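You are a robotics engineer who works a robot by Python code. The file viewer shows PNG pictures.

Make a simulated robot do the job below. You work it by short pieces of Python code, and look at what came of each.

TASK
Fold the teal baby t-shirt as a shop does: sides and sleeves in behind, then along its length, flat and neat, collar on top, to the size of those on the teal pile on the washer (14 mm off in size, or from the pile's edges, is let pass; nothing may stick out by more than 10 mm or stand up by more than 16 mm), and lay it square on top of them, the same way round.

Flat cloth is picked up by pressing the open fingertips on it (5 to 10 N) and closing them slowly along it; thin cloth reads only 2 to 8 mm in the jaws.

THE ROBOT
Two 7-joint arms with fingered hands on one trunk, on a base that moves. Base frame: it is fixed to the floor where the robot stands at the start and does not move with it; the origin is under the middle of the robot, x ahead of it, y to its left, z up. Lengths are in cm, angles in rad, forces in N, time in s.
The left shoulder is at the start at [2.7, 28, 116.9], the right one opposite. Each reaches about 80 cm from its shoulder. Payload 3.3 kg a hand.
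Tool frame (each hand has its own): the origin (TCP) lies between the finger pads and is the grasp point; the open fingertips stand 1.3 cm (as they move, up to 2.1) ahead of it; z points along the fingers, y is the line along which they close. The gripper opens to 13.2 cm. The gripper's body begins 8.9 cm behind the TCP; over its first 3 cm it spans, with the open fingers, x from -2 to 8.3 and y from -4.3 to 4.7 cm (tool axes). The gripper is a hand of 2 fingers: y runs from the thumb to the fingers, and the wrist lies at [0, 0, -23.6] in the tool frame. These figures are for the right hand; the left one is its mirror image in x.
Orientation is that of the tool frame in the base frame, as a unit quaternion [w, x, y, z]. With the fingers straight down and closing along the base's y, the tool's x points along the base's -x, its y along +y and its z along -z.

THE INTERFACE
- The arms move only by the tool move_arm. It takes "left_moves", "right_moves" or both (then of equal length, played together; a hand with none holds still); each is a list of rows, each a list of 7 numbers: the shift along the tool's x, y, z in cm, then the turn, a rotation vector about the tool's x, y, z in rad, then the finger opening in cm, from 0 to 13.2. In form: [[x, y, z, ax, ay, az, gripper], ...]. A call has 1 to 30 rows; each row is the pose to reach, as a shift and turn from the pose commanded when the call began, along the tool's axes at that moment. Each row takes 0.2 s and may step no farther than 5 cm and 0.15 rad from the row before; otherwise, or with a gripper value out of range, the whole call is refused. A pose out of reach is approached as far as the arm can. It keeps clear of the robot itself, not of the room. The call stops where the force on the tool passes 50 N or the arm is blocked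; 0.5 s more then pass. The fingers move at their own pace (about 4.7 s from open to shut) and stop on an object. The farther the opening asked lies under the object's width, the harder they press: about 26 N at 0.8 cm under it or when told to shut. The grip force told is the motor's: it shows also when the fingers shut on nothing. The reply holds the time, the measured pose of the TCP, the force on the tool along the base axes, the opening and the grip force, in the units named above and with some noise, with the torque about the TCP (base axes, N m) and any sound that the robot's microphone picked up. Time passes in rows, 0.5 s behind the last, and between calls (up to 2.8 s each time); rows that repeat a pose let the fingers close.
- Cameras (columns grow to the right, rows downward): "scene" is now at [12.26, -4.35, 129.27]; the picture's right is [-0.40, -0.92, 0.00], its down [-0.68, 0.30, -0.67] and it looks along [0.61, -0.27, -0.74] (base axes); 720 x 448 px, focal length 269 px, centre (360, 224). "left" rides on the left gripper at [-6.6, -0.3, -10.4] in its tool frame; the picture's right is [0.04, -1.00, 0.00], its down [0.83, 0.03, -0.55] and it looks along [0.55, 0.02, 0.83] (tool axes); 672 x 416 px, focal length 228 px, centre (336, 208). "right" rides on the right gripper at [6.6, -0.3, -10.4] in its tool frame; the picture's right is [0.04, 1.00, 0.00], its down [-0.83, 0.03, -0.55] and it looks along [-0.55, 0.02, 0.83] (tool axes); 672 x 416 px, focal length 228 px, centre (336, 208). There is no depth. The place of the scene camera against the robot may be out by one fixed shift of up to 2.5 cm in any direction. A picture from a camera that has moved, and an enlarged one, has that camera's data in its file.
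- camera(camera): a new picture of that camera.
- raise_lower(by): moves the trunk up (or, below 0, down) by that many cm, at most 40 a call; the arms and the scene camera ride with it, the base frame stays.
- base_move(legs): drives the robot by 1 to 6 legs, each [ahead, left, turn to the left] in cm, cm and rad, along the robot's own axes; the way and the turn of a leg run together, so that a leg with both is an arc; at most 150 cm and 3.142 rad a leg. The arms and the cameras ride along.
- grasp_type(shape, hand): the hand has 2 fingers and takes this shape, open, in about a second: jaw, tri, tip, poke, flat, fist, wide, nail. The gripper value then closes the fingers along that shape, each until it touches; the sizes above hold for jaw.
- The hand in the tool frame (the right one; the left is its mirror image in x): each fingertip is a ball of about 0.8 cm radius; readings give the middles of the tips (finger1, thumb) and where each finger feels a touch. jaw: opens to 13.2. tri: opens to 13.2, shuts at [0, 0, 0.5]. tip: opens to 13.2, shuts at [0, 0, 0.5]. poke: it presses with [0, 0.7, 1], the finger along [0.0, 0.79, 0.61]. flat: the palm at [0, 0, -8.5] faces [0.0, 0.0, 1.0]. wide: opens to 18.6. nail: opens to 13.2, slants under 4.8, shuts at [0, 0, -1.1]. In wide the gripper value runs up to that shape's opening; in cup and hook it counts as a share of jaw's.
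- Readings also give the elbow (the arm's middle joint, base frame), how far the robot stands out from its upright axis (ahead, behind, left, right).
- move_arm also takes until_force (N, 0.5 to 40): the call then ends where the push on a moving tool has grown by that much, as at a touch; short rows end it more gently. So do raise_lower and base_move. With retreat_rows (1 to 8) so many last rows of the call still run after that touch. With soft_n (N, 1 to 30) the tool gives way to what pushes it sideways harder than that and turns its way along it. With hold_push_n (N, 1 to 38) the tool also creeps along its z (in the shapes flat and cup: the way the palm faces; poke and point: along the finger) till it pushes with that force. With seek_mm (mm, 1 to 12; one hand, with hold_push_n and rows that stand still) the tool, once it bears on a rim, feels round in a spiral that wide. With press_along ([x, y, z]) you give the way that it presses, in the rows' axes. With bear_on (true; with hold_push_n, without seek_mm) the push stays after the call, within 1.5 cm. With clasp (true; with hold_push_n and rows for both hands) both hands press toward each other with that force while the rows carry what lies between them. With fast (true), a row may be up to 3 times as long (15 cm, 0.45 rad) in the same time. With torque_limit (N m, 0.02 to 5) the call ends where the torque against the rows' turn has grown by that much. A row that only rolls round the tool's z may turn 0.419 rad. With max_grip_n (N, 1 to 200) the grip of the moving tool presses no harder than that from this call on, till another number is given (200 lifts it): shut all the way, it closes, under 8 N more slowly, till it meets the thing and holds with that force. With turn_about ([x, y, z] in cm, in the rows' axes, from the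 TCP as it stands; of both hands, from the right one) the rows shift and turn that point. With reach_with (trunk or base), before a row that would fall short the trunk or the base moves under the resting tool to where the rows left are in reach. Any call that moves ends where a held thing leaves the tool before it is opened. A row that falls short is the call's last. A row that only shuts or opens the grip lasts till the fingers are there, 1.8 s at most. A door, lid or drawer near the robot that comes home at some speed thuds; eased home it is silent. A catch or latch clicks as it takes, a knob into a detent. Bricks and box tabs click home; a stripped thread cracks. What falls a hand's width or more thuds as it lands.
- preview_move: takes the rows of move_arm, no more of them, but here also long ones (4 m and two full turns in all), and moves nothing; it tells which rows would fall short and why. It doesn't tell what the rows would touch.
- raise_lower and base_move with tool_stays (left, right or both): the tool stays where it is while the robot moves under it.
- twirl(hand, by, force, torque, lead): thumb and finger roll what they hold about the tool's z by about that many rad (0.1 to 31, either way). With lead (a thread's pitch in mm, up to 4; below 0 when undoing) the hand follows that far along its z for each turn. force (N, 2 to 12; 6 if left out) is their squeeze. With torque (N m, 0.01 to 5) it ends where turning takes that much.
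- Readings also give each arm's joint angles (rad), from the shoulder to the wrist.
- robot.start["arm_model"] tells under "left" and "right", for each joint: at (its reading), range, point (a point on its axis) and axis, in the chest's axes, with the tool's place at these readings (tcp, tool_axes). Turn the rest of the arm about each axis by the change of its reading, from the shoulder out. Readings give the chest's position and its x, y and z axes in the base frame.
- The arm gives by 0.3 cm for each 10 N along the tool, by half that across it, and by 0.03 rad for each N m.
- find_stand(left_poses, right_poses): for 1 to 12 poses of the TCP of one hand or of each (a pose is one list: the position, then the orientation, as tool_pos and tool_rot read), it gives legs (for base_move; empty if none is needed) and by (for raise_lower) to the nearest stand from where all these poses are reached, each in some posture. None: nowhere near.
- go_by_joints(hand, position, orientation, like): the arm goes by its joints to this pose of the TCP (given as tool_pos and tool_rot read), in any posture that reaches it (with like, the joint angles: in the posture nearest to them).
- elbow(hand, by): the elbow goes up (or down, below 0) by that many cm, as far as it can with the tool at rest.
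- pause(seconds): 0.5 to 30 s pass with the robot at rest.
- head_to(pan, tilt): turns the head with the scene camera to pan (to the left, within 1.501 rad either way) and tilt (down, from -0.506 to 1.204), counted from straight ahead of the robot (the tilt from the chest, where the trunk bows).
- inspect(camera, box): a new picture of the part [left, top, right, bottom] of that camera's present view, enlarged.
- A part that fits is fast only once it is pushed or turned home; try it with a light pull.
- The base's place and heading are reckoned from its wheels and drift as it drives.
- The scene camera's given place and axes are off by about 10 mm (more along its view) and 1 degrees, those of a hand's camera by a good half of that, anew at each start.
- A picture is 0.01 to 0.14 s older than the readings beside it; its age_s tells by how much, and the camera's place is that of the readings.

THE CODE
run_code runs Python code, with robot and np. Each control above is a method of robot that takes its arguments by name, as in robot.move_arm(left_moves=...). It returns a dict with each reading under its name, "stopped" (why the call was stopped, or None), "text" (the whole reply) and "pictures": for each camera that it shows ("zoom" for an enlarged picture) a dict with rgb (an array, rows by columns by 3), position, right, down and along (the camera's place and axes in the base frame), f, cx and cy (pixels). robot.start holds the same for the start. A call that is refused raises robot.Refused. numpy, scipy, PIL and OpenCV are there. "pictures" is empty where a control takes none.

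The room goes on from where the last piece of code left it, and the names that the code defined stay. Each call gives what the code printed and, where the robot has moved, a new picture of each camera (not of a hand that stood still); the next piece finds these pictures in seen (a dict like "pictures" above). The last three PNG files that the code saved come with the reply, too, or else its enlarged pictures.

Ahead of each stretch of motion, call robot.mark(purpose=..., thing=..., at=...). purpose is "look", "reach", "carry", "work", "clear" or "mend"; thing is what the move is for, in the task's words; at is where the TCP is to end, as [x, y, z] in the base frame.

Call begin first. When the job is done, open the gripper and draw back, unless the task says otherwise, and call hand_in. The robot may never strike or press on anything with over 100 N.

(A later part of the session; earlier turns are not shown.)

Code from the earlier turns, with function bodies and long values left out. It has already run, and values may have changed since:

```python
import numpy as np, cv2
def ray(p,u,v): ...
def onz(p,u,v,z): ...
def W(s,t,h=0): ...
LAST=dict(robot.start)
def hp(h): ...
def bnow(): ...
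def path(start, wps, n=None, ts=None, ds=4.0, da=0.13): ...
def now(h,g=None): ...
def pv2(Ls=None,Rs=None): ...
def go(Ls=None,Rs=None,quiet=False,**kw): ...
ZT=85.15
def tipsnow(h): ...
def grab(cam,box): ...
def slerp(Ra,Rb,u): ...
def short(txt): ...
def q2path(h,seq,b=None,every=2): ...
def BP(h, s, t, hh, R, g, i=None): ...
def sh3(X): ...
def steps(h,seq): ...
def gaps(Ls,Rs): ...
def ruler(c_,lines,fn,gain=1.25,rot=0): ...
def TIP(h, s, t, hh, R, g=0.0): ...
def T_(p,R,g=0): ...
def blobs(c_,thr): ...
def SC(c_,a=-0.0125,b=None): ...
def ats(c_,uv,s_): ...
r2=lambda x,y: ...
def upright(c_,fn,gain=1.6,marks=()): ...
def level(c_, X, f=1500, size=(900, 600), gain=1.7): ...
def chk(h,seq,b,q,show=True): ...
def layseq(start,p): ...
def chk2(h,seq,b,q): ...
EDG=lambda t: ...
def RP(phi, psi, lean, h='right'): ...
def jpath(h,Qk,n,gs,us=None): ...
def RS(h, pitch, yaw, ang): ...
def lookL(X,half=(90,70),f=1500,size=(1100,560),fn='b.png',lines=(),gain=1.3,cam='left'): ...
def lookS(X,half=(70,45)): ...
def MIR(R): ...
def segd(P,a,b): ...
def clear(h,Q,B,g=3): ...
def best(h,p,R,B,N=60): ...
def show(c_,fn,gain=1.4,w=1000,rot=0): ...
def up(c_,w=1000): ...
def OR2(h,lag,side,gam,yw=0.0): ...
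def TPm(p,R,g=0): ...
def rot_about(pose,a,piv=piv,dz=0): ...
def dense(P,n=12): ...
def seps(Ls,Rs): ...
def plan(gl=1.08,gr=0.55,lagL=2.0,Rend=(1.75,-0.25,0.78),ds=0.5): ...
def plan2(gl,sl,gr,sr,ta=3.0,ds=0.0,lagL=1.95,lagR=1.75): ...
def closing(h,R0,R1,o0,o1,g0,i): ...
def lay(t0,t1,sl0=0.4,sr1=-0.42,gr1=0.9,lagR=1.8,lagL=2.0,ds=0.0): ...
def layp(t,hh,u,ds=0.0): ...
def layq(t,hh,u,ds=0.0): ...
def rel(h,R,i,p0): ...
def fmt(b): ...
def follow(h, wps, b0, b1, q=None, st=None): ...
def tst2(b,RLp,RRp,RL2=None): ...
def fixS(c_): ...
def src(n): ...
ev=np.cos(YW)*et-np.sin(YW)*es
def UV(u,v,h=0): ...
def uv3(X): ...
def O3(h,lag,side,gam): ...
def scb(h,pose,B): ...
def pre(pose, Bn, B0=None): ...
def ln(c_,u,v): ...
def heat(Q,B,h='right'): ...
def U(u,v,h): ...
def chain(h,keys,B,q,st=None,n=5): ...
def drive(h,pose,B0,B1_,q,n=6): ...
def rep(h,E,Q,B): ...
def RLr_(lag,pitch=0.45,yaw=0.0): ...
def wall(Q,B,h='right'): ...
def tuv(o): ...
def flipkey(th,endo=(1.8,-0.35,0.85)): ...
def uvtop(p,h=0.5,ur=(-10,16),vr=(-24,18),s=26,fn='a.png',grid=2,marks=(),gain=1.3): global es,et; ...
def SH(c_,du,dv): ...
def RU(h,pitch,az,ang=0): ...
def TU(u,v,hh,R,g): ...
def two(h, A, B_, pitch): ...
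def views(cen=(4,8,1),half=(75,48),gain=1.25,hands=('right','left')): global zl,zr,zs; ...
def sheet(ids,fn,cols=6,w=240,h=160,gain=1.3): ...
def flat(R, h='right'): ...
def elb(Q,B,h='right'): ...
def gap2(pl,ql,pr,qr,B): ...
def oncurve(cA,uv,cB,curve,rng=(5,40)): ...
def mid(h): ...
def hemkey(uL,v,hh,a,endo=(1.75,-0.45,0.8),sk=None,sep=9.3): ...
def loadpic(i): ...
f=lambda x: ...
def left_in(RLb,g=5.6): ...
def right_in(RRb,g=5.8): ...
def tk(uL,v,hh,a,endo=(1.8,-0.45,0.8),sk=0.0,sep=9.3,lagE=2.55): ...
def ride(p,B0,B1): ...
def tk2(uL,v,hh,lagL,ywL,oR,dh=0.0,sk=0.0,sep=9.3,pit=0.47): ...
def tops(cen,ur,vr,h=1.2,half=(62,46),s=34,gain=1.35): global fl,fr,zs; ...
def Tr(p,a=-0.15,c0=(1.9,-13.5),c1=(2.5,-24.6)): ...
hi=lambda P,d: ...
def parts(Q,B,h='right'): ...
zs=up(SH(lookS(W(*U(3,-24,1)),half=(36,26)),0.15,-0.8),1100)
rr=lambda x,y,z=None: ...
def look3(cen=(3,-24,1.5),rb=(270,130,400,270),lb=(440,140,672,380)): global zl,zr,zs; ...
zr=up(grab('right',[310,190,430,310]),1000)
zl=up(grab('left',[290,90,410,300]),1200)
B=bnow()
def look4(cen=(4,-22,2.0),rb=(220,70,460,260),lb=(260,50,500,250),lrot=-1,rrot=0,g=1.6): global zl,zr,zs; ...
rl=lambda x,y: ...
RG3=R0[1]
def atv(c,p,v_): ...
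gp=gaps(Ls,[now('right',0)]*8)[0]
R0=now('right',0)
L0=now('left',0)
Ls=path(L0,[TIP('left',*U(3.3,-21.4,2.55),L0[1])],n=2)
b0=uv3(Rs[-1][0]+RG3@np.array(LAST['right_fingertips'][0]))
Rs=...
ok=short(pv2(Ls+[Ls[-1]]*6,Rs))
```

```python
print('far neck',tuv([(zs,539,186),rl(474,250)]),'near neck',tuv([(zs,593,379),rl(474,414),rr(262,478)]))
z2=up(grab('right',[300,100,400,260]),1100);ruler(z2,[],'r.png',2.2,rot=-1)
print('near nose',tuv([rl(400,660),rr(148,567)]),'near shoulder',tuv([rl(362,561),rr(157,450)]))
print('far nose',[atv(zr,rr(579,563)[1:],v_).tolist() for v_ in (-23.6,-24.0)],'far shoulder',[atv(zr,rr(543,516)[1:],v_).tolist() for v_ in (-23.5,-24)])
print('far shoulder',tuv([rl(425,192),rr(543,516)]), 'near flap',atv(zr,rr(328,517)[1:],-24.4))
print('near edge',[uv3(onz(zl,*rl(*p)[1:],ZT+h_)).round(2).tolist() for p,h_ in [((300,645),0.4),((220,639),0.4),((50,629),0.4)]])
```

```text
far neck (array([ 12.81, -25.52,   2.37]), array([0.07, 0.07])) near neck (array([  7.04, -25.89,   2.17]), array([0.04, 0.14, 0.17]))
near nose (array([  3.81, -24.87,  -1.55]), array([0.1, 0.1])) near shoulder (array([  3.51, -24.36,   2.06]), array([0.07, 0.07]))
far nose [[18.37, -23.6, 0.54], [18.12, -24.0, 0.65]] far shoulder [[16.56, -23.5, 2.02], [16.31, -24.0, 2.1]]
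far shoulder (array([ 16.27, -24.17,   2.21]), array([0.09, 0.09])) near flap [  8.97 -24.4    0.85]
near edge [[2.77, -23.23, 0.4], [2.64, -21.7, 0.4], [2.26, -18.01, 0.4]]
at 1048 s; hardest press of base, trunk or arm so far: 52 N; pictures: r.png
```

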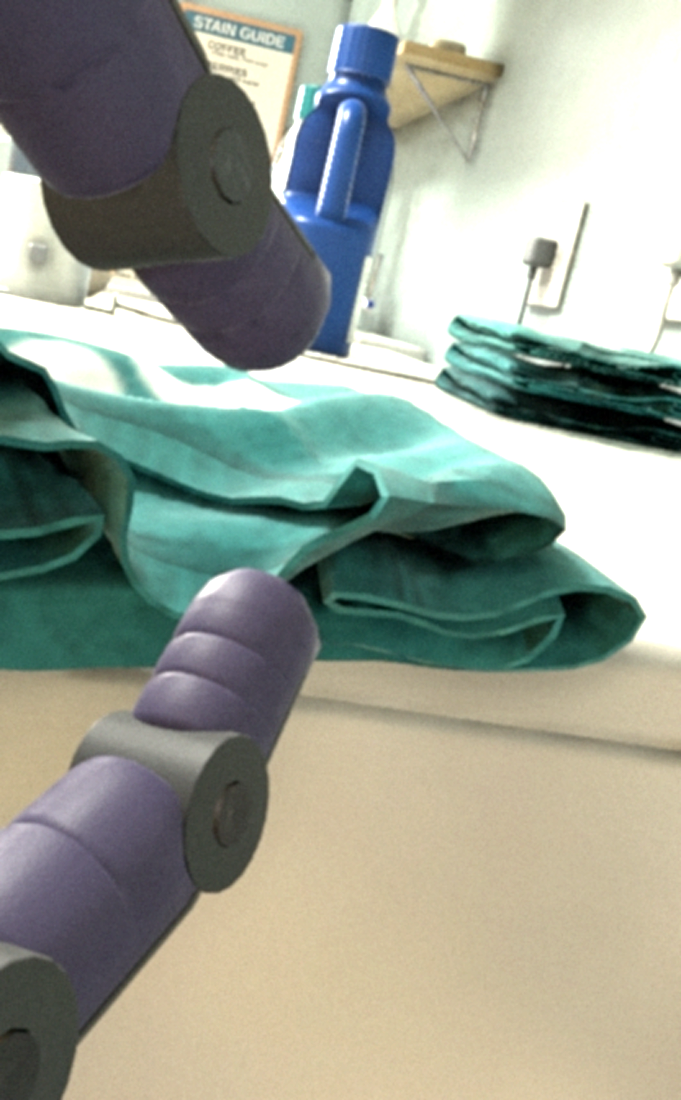

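```python
RG4=O3('right',0.25,0.0,0.8);R0=now('right')
Rs=path(R0,[BP('right',*U(12.5,-26.1,0.6),RG4,2.2,0)],n=3)
wp=[(12.85,-25.45,0.6,2.1,2.05),(12.9,-25.3,0.8,1.65,1.5),(12.9,-25.25,1.0,1.25,1.2),(12.9,-25.25,1.2,0.85,0),(12.9,-25.25,1.4,0.5,0),(12.9,-25.25,1.5,0.25,0),(12.9,-25.25,1.55,0.2,0),(12.9,-25.25,1.55,0.2,0)]
Rs+=[BP('right',*U(u_,v_,h_),RG4,ge,0)[:2]+(gc,) for u_,v_,h_,ge,gc in wp]
ok=short(pv2(None,Rs));print(ok);assert ok=='every row is in reach'
robot.mark(purpose='mend',thing='teal baby t-shirt (pinch the far neck point)',at=[float(x) for x in Rs[-1][0]])
r=go(None,Rs,max_grip_n=18);print([uv3(t) for t in tipsnow('right')]);look4(cen=(10,-24,1),rb=(270,90,420,330),lb=(220,60,450,260),g=1.9,rrot=-1)
```

```text
every row is in reach
t=1051.3 stopped=None
L st=[  5.06 -20.98] h=2.93 F=[1.5, 0.6, -1.2] w=0.84 g=18.4 q=[1.0, -0.23, -1.01, 1.15, -0.53, -1.24, 1.62] tips=[[-0.05, 0.59, 0.28], [-0.02, -1.0, 0.31]]
R st=[ 14.64 -24.22] h=2.39 F=[-0.3, 0.4, 0.4] w=0.00 g=18.4 q=[1.06, 0.59, -1.65, 1.21, 0.33, 0.07, -2.06] tips=[[-0.04, 0.7, 0.67], [-0.04, -0.72, 0.63]]
right joints allow a turn about the tool's z of: [6.283, -1.396]
hardest press of base, trunk or arm so far: 52 N
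stops so far: 3
[array([ 12.99, -25.07,   1.59]), array([ 12.96, -24.74,   2.97])]
at 1051 s; hardest press of base, trunk or arm so far: 52 N; pictures: scene, right, s.png, r.png, l.png
```

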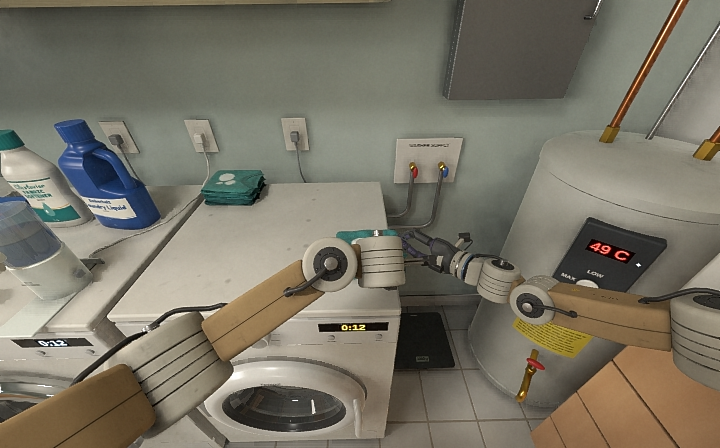

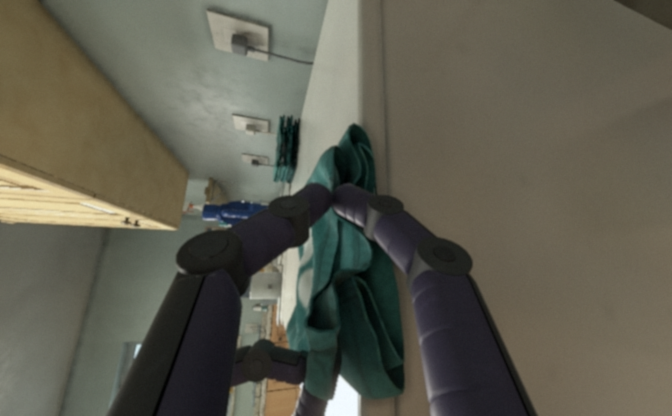

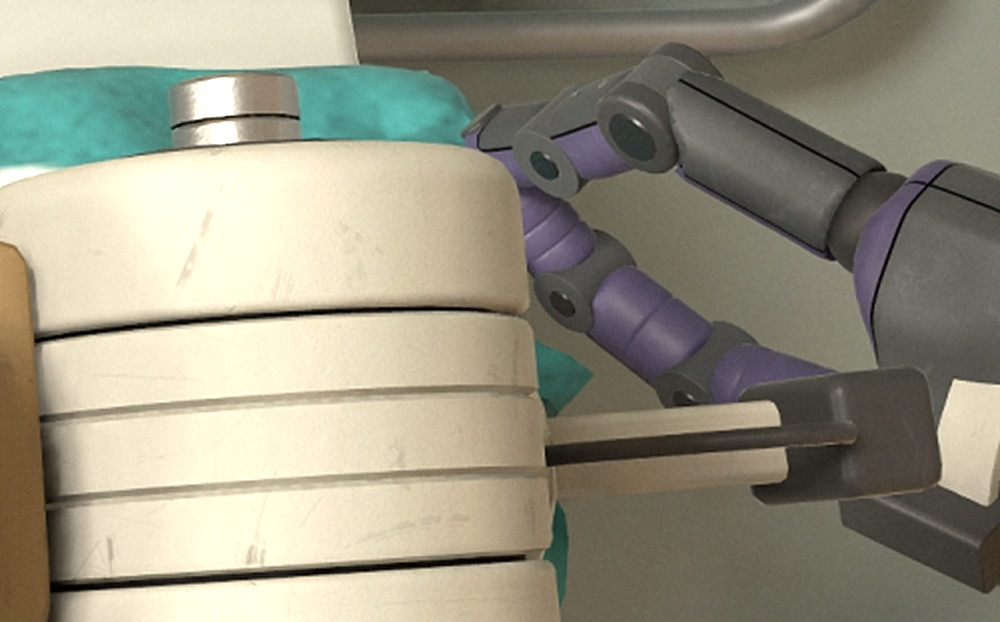

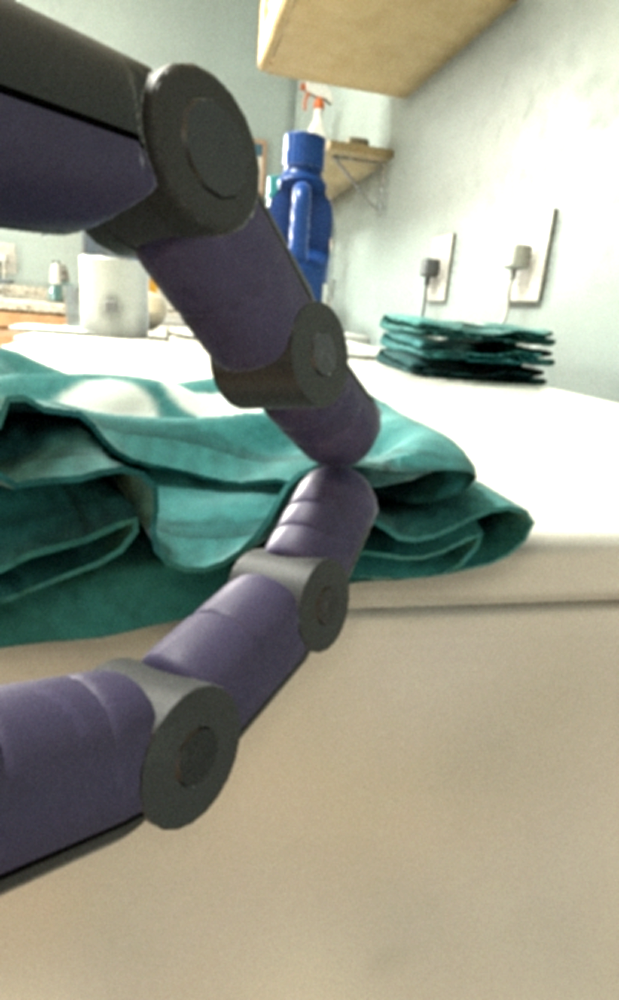

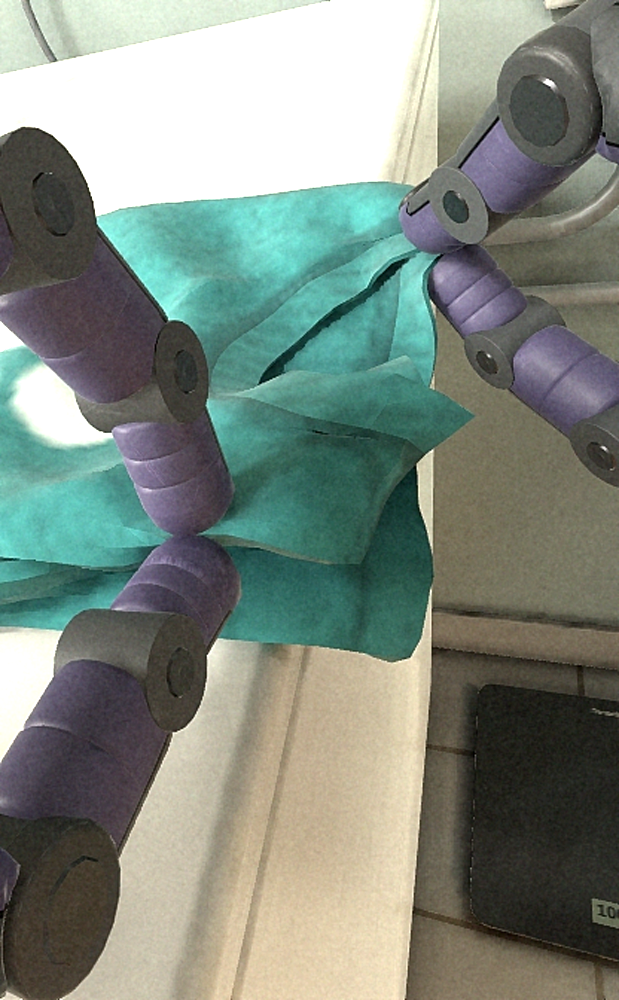

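```python
R0=now('right',0);L0=now('left',0);RG4=R0[1]
Rs=path(R0,[TIP('right',*U(13.5,-24.8,3.1),RG4),TIP('right',*U(15.2,-24.5,3.0),RG4),TIP('right',*U(15.4,-24.45,2.3),RG4)],n=8,ts=[2,6,8])
Ls=path(L0,[TIP('left',*U(3.2,-21.4,2.95),L0[1]),TIP('left',*U(2.7,-21.45,2.9),L0[1]),TIP('left',*U(2.65,-21.45,2.5),L0[1])],n=8,ts=[2,6,8])
ok=short(pv2(Ls,Rs));print(ok);assert ok=='every row is in reach'
robot.mark(purpose='mend',thing='teal baby t-shirt (spread the neck)',at=[float(x) for x in Rs[-1][0]])
r=go(Ls,Rs);print(mid('left'),mid('right'));look4(cen=(10,-22,1),rb=(260,110,420,416),lb=(220,60,460,370),g=1.9,rrot=-1)
```

```text
every row is in reach
t=1053.3 stopped=None
L st=[  4.45 -21.02] h=2.83 F=[1.7, 0.5, -1.5] w=0.84 g=18.1 q=[0.98, -0.23, -1.02, 1.18, -0.53, -1.26, 1.62] tips=[[-0.05, 0.59, 0.28], [-0.02, -1.0, 0.31]]
R st=[ 17.06 -23.59] h=2.44 F=[-0.6, 0.5, 0.7] w=0.00 g=18.1 q=[1.08, 0.51, -1.63, 1.04, 0.3, 0.15, -2.02] tips=[[-0.04, 0.7, 0.67], [-0.04, -0.72, 0.63]]
left joints allow a turn about the tool's z of: [2.618, -0.349]
right joints allow a turn about the tool's z of: [6.283, -1.571]
hardest press of base, trunk or arm so far: 52 N
stops so far: 3
[  2.7  -21.42   2.49] [ 15.44 -24.49   2.33]
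at 1053 s; hardest press of base, trunk or arm so far: 52 N; pictures: scene, right, left, s.png, r.png, l.png
```

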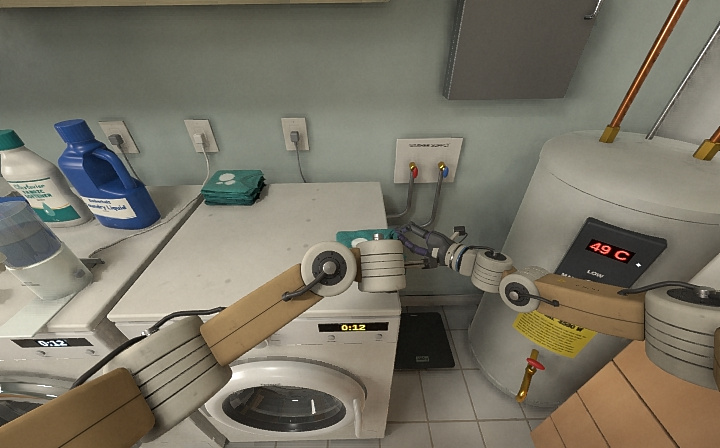

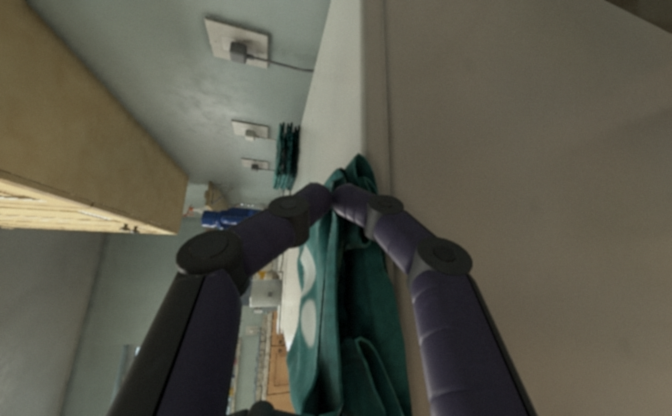

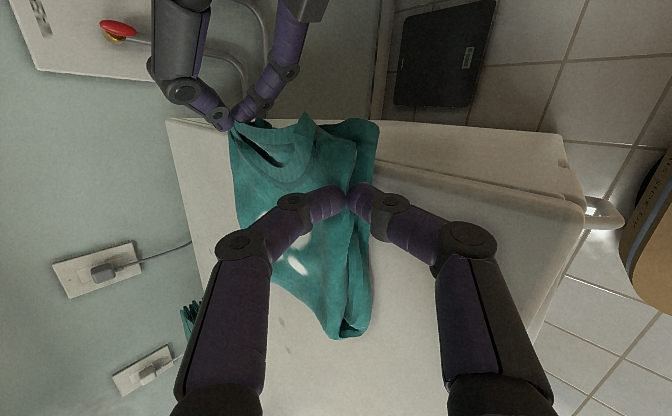

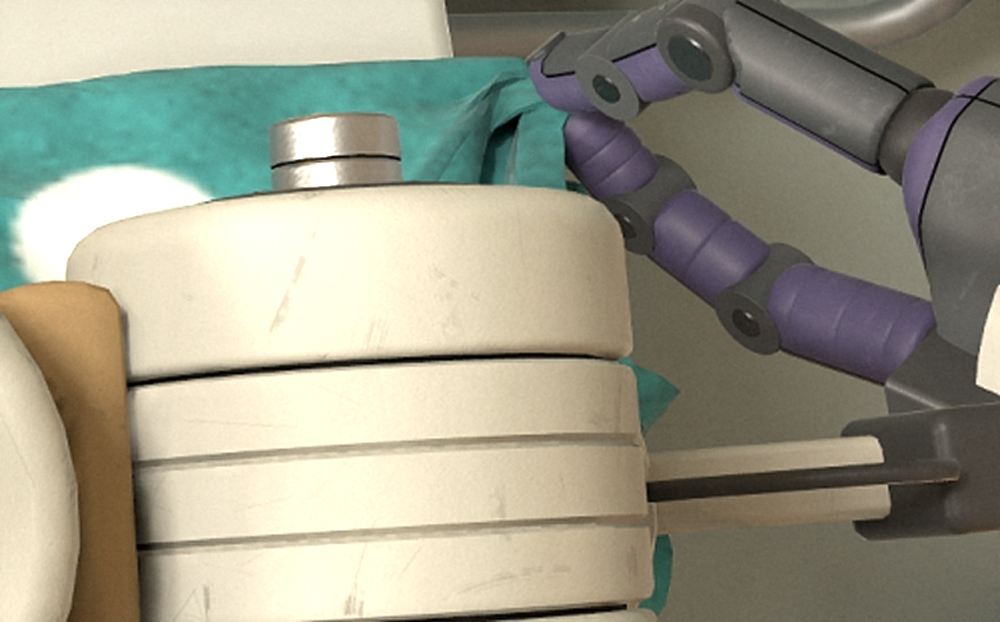

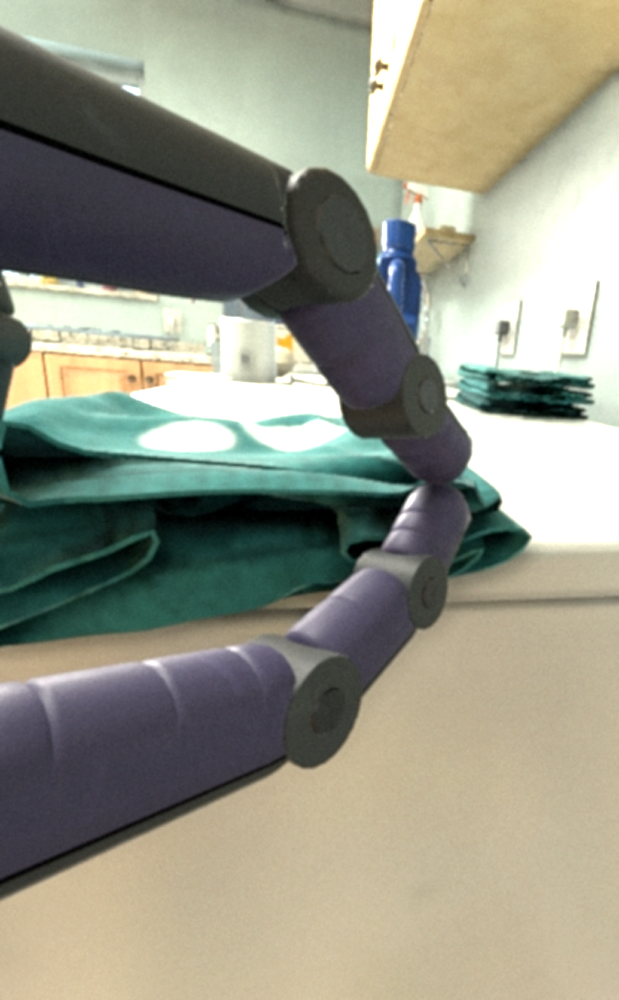

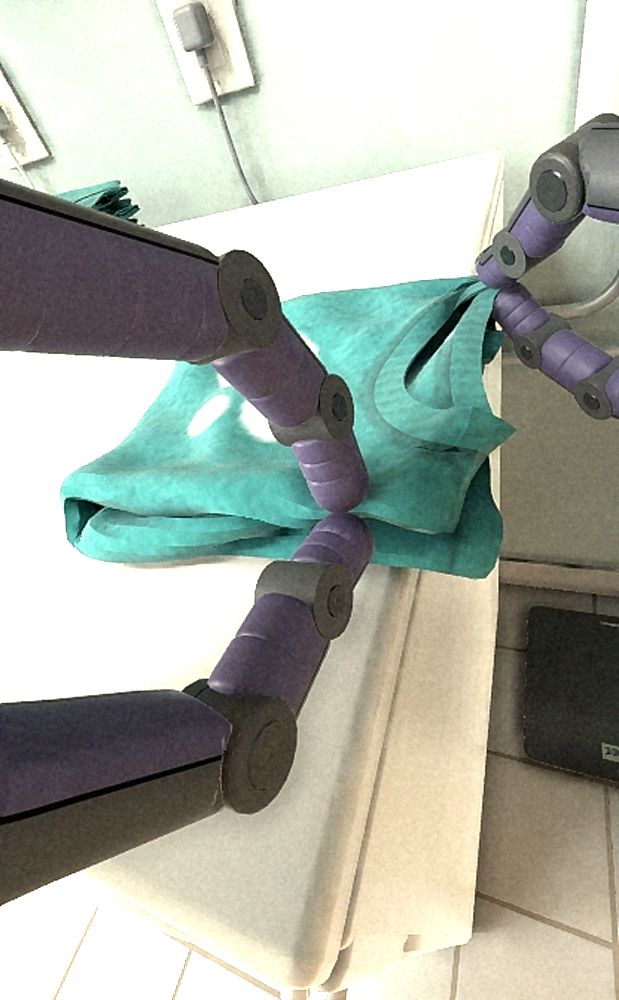

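```python
R0=now('right',0);L0=now('left',0);RLh2=L0[1]
bL=uv3(tipsnow('left')[1]);Rs=path(R0,[TIP('right',*U(15.2,-24.4,1.7),RG4)],n=2)
b0=uv3(Rs[-1][0]+RG4@np.array(LAST['right_fingertips'][0]))
Rs+=[BP('right',*U(b0[0]+du,b0[1]+dv_,b0[2]+dh),RG4,ge,0)[:2]+(gc,) for du,dv_,dh,ge,gc in [(0,-0.3,-0.3,0.7,1.6),(0,-0.8,-0.55,1.4,1.6),(-0.1,-1.7,-0.6,1.7,1.7),(-0.4,-2.7,-0.1,1.8,1.8)]]
RRt=O3('right',1.25,-0.25,0.5)
Rs+=path(Rs[-1],[TU(14.3,-26.5,5.0,slerp(RG4,RRt,0.35),1.8),TU(15.5,-19.5,9.0,RRt,1.6)],n=11,ts=[4,11])
Ls=[L0,L0]+[BP('left',*U(bL[0]+du,bL[1],bL[2]+dh),RLh2,ge,1)[:2]+(gc,) for du,dh,ge,gc in [(-0.3,-0.1,0.8,1.7),(-0.7,-0.1,1.4,1.7),(-1.5,0.1,1.8,1.8),(-2.6,0.8,1.9,1.9)]]
RLt=RLr_(1.5,0.65,-0.2)
Ls+=path(Ls[-1],[TU(-1.0,-19.0,6.0,slerp(RLh2,RLt,0.4),1.9),TU(-1.5,-13.5,8.0,RLt,1.6)],n=11,ts=[4,11])
ok=short(pv2(Ls,Rs));gp=gaps(Ls,Rs)[0];Q=q2path('right',Rs);print(ok,gp.min(),steps('left',Ls),steps('right',Rs),wall(Q,B).min(),q2path('left',Ls)[:,1].min());assert ok=='every row is in reach' and gp.min()>1.5 and wall(Q,B).min()>3
robot.mark(purpose='clear',thing='teal baby t-shirt (shoulders)',at=[float(x) for x in Rs[-1][0]])
r=go(Ls,Rs);print(mid('left'),mid('right'),wall(LAST['right_joint angles'],bnow()));tops((9,-16,1),(-4,24),(-30,-2),h=1.0)
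```

```text
every row is in reach 6.6 (np.float64(1.29), np.float64(0.12)) (np.float64(1.69), np.float64(0.102)) 8.499999999999993 -0.2489161715124082
t=1057.8 stopped=None
L st=[ -0.79 -13.4 ] h=8.24 F=[1.5, 0.5, -1.6] w=1.67 g=0.0 q=[0.69, 0.04, -0.93, 1.88, -0.06, -1.48, 2.26] tips=[[0.05, 1.54, 0.44], [-0.05, -1.65, 0.42]]
R st=[ 16.86 -18.29] h=9.28 F=[-0.1, 0.4, 0.5] w=1.60 g=0.0 q=[1.78, 0.09, -2.05, 0.81, -0.66, 0.28, -2.26] tips=[[-0.09, 1.58, 0.58], [-0.06, -1.56, 0.48]]
left joints allow a turn about the tool's z of: [6.283, -1.92]
right joints allow a turn about the tool's z of: [6.283, -1.222]
hardest press of base, trunk or arm so far: 52 N
stops so far: 3
[ -1.61 -13.43   7.98] [ 15.44 -19.46   8.82] [18.9]
at 1058 s; hardest press of base, trunk or arm so far: 52 N; pictures: scene, right, left, s.png, r.png, l.png
```

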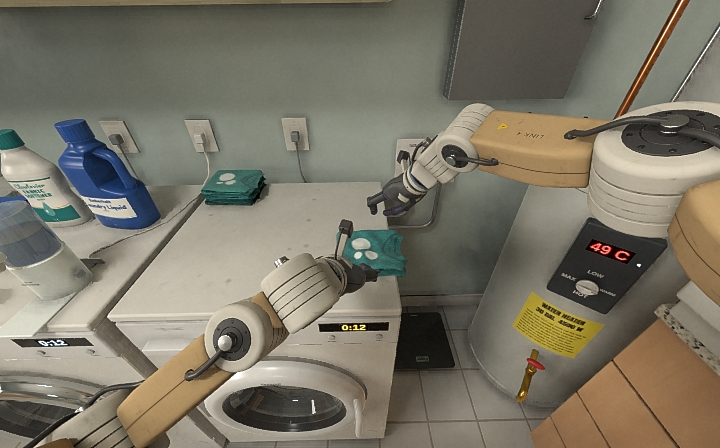

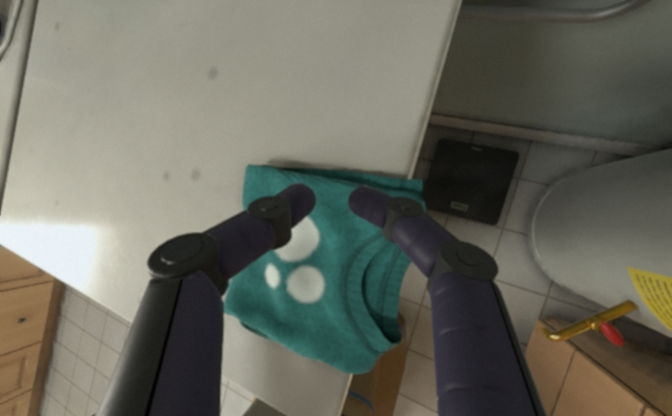

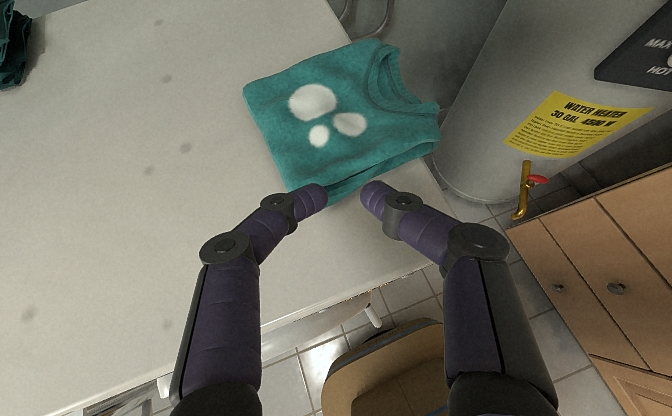

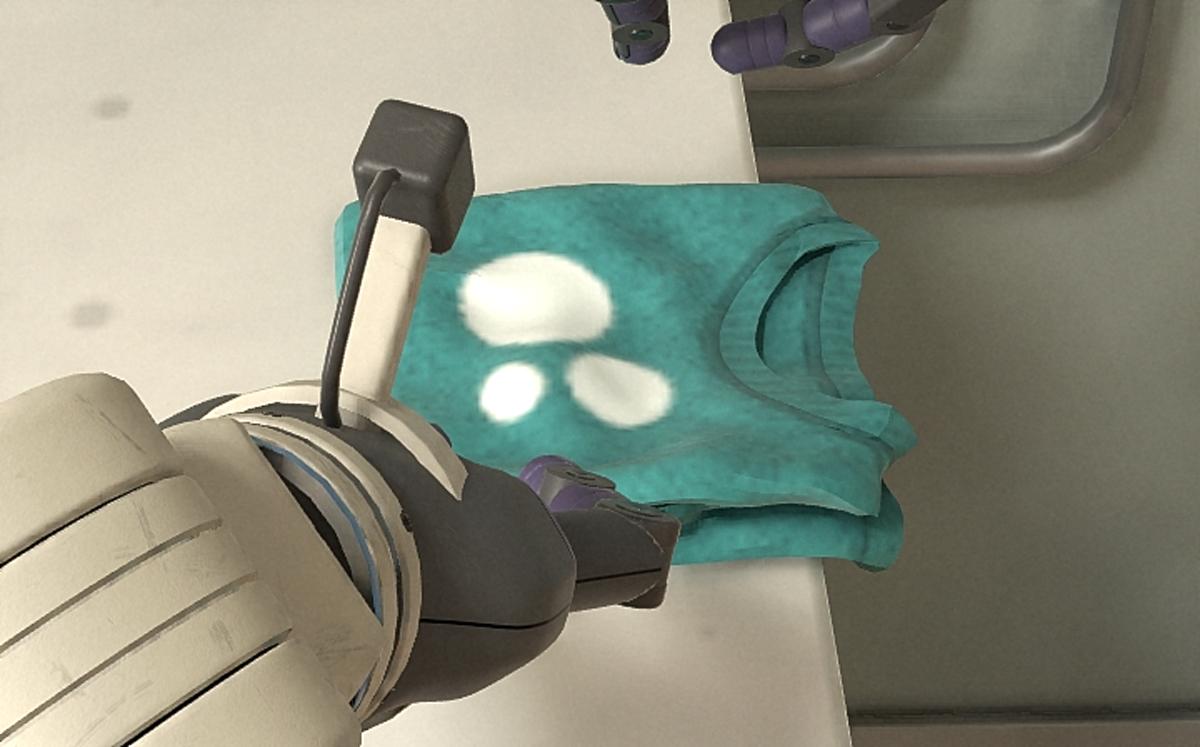

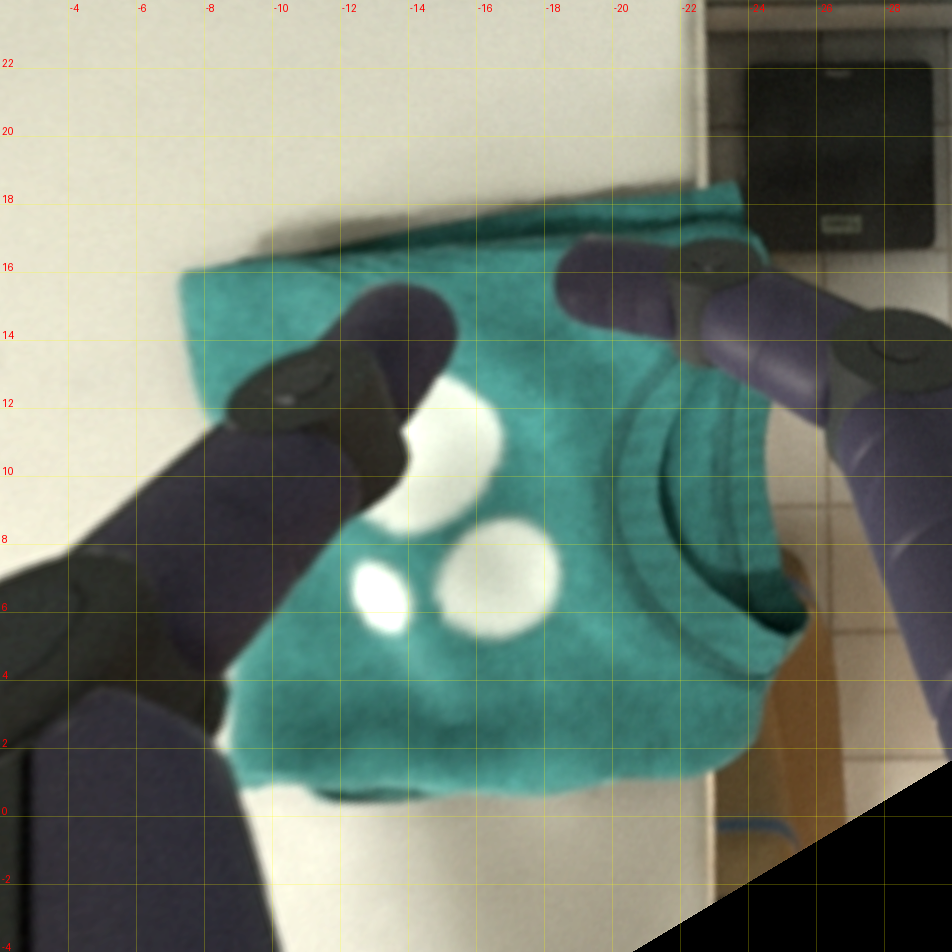

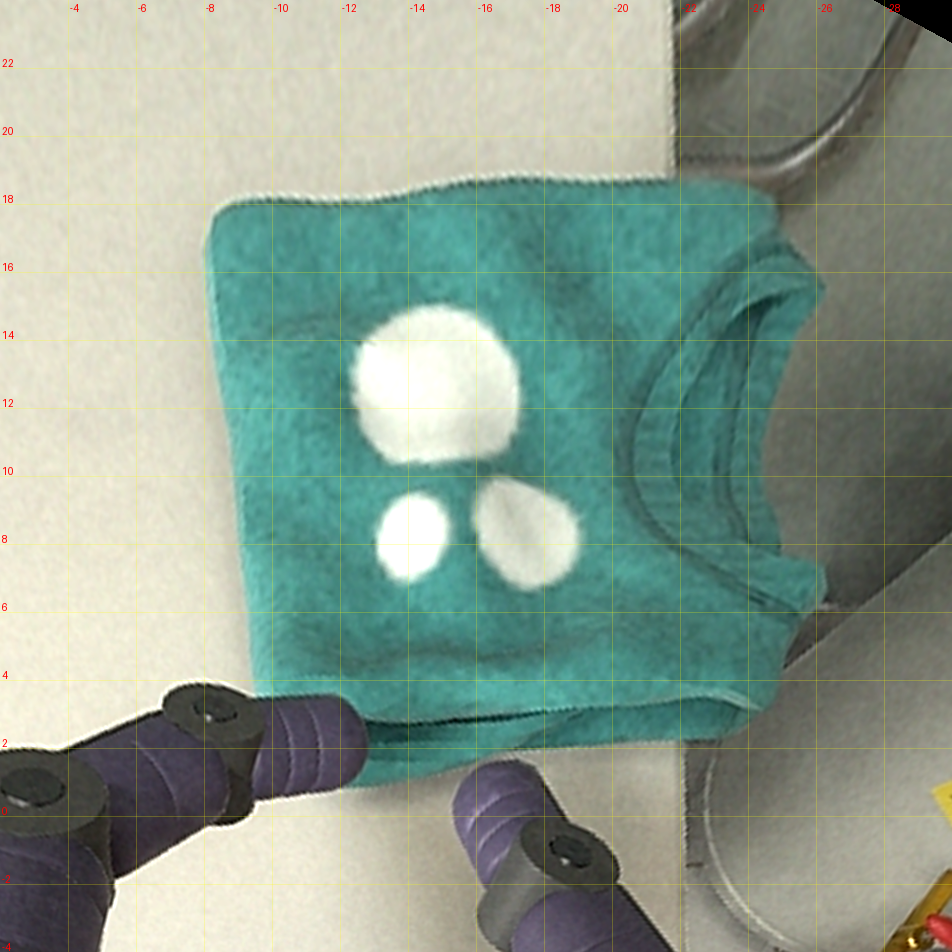

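```python
zl=up(grab('left',[270,110,450,225]),1300);ruler(zl,[],'l.png',1.6)
zr=up(grab('right',[235,150,435,215]),1300);ruler(zr,[],'r.png',1.7)
zr2=up(grab('right',[215,290,415,390]),1300);ruler(zr2,[],'a.png',1.7)
print(uv3(zl['position']),uv3(zr['position']))
```

```text
[ -6.18 -12.26  19.81] [ 15.86 -23.    20.27]
at 1058 s; hardest press of base, trunk or arm so far: 52 N; pictures: l.png, r.png, a.png
```

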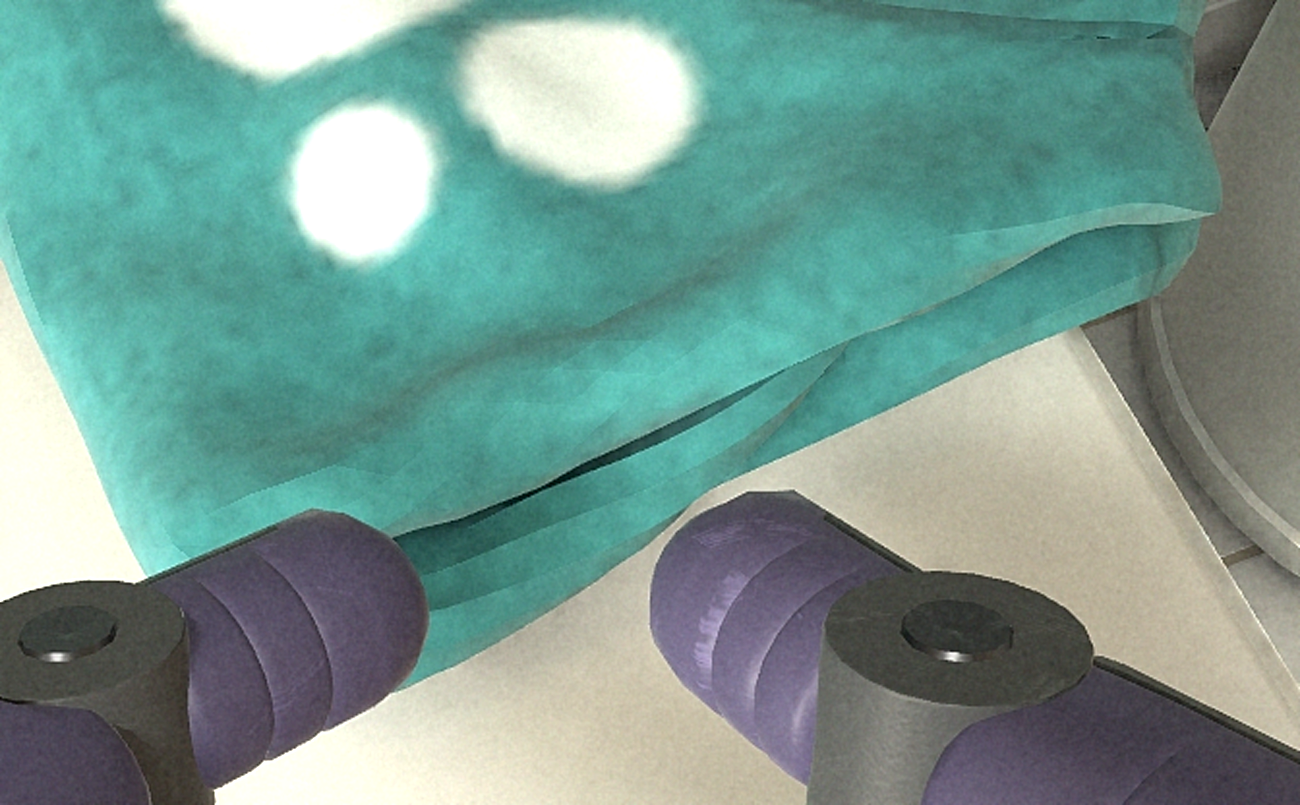

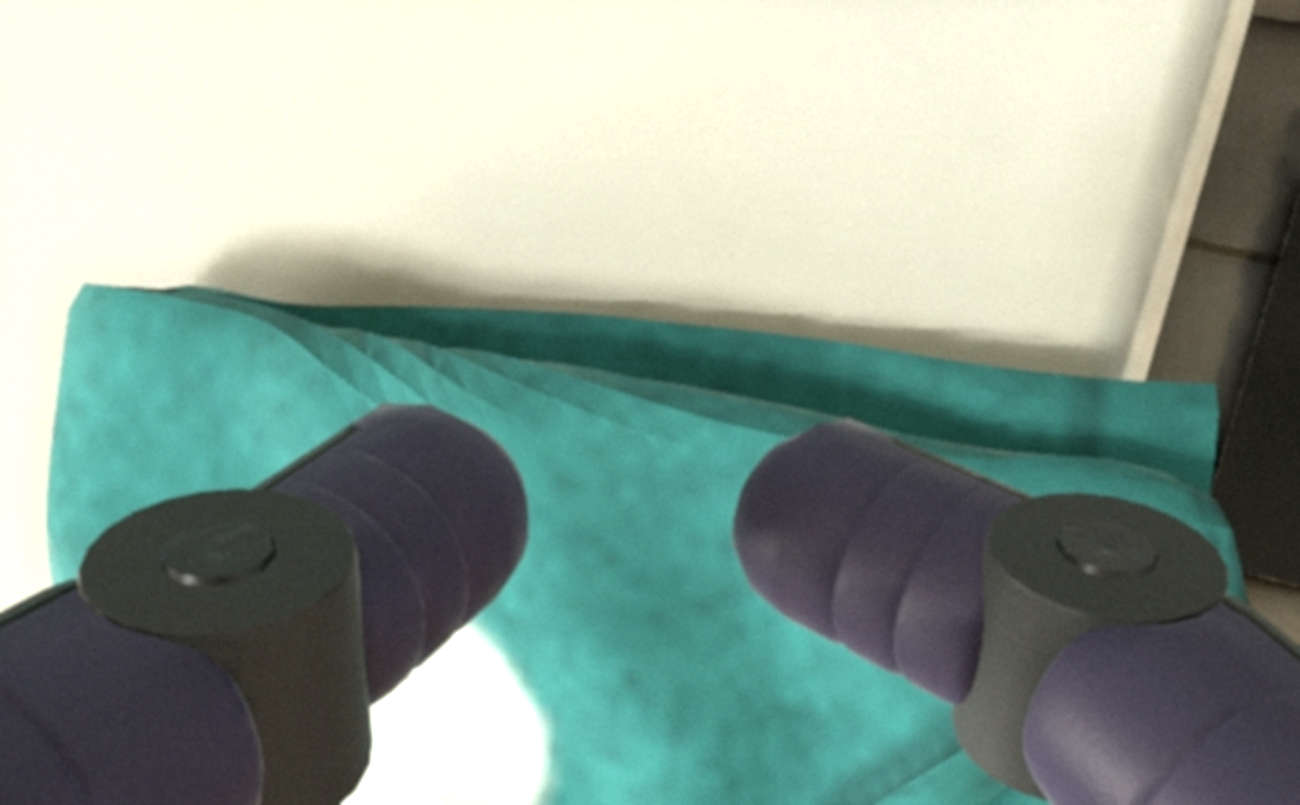

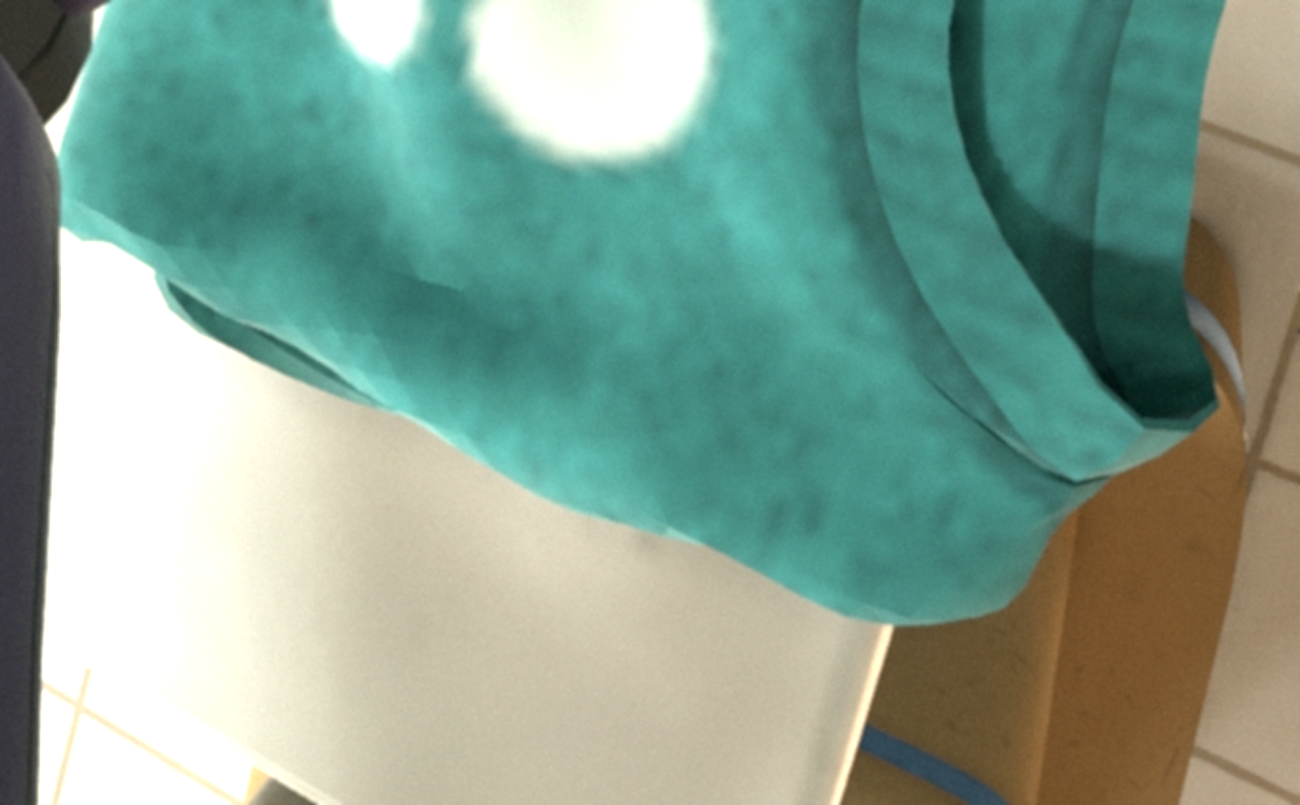

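```python
RRt=hp('right')[1];RLk=RLr_(1.57,0.42,0.05)
Rs=path(now('right'),[BP('right',*U(12.0,-15.5,4.5),RRt,1.2,0),BP('right',*U(11.5,-14.8,1.55),RRt,0.0,0)],n=8,ts=[5,8]);Rs=[(p,R,(1.3 if i<3 else 0)) for i,(p,R,g) in enumerate(Rs)]
Ls=path(now('left'),[TU(-1.6,-12.6,3.0,RLk,1.3),TU(-0.6,-12.5,1.15,RLk,1.3)],n=8,ts=[5,8])
Ls+=[TU(u_,-12.45,h_,RLk,1.3) for u_,h_ in [(0.0,1.1),(0.5,1.2),(1.0,1.4),(1.5,1.55),(1.9,1.6),(2.1,1.6)]]
Rs+=[Rs[-1]]*6
ok=short(pv2(Ls,Rs));gp,dt=gaps(Ls,Rs);print(ok,gp.min(),dt['left'][-6:],q2path('left',Ls)[:,1].min());assert ok=='every row is in reach' and gp.min()>1.5
robot.mark(purpose='work',thing='teal baby t-shirt (tuck the near side in)',at=[float(x) for x in Ls[-1][0]])
r=go(Ls,Rs);print([uv3(t) for t in tipsnow('left')],[uv3(t) for t in tipsnow('right')])
zl=up(grab('left',[190,110,480,290]),1300);ruler(zl,[],'l.png',1.6)
zr=up(grab('right',[120,230,480,416]),1300);ruler(zr,[],'r.png',1.7)
```

```text
every row is in reach 5.5 [0.2 0.3 0.5 0.6 0.7 0.7] 0.02715996053846819
t=1061.5 stopped=None
L st=[  2.72 -12.34] h=1.85 F=[1.8, 1.2, -1.9] w=1.37 g=0.0 q=[1.07, 0.03, -1.85, 1.49, 0.76, -1.35, 2.62] tips=[[-0.04, 1.45, 0.53], [-0.03, -1.64, 0.51]]
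R st=[ 12.2  -13.34] h=2.20 F=[0.0, 0.3, 1.2] w=0.00 g=18.2 q=[1.66, 0.04, -2.03, 0.97, -0.6, 0.04, -2.17] tips=[[-0.03, 0.49, 0.46], [-0.01, -0.58, 0.46]]
left joints allow a turn about the tool's z of: [4.363, -1.222]
right joints allow a turn about the tool's z of: [6.109, -1.222]
hardest press of base, trunk or arm so far: 52 N
stops so far: 3
[array([  2.21, -11.09,   1.68]), array([  2.09, -14.18,   1.67])] [array([ 11.34, -14.6 ,   1.67]), array([ 11.09, -13.61,   2.01])]
at 1062 s; hardest press of base, trunk or arm so far: 52 N; pictures: scene, right, left, l.png, r.png
```

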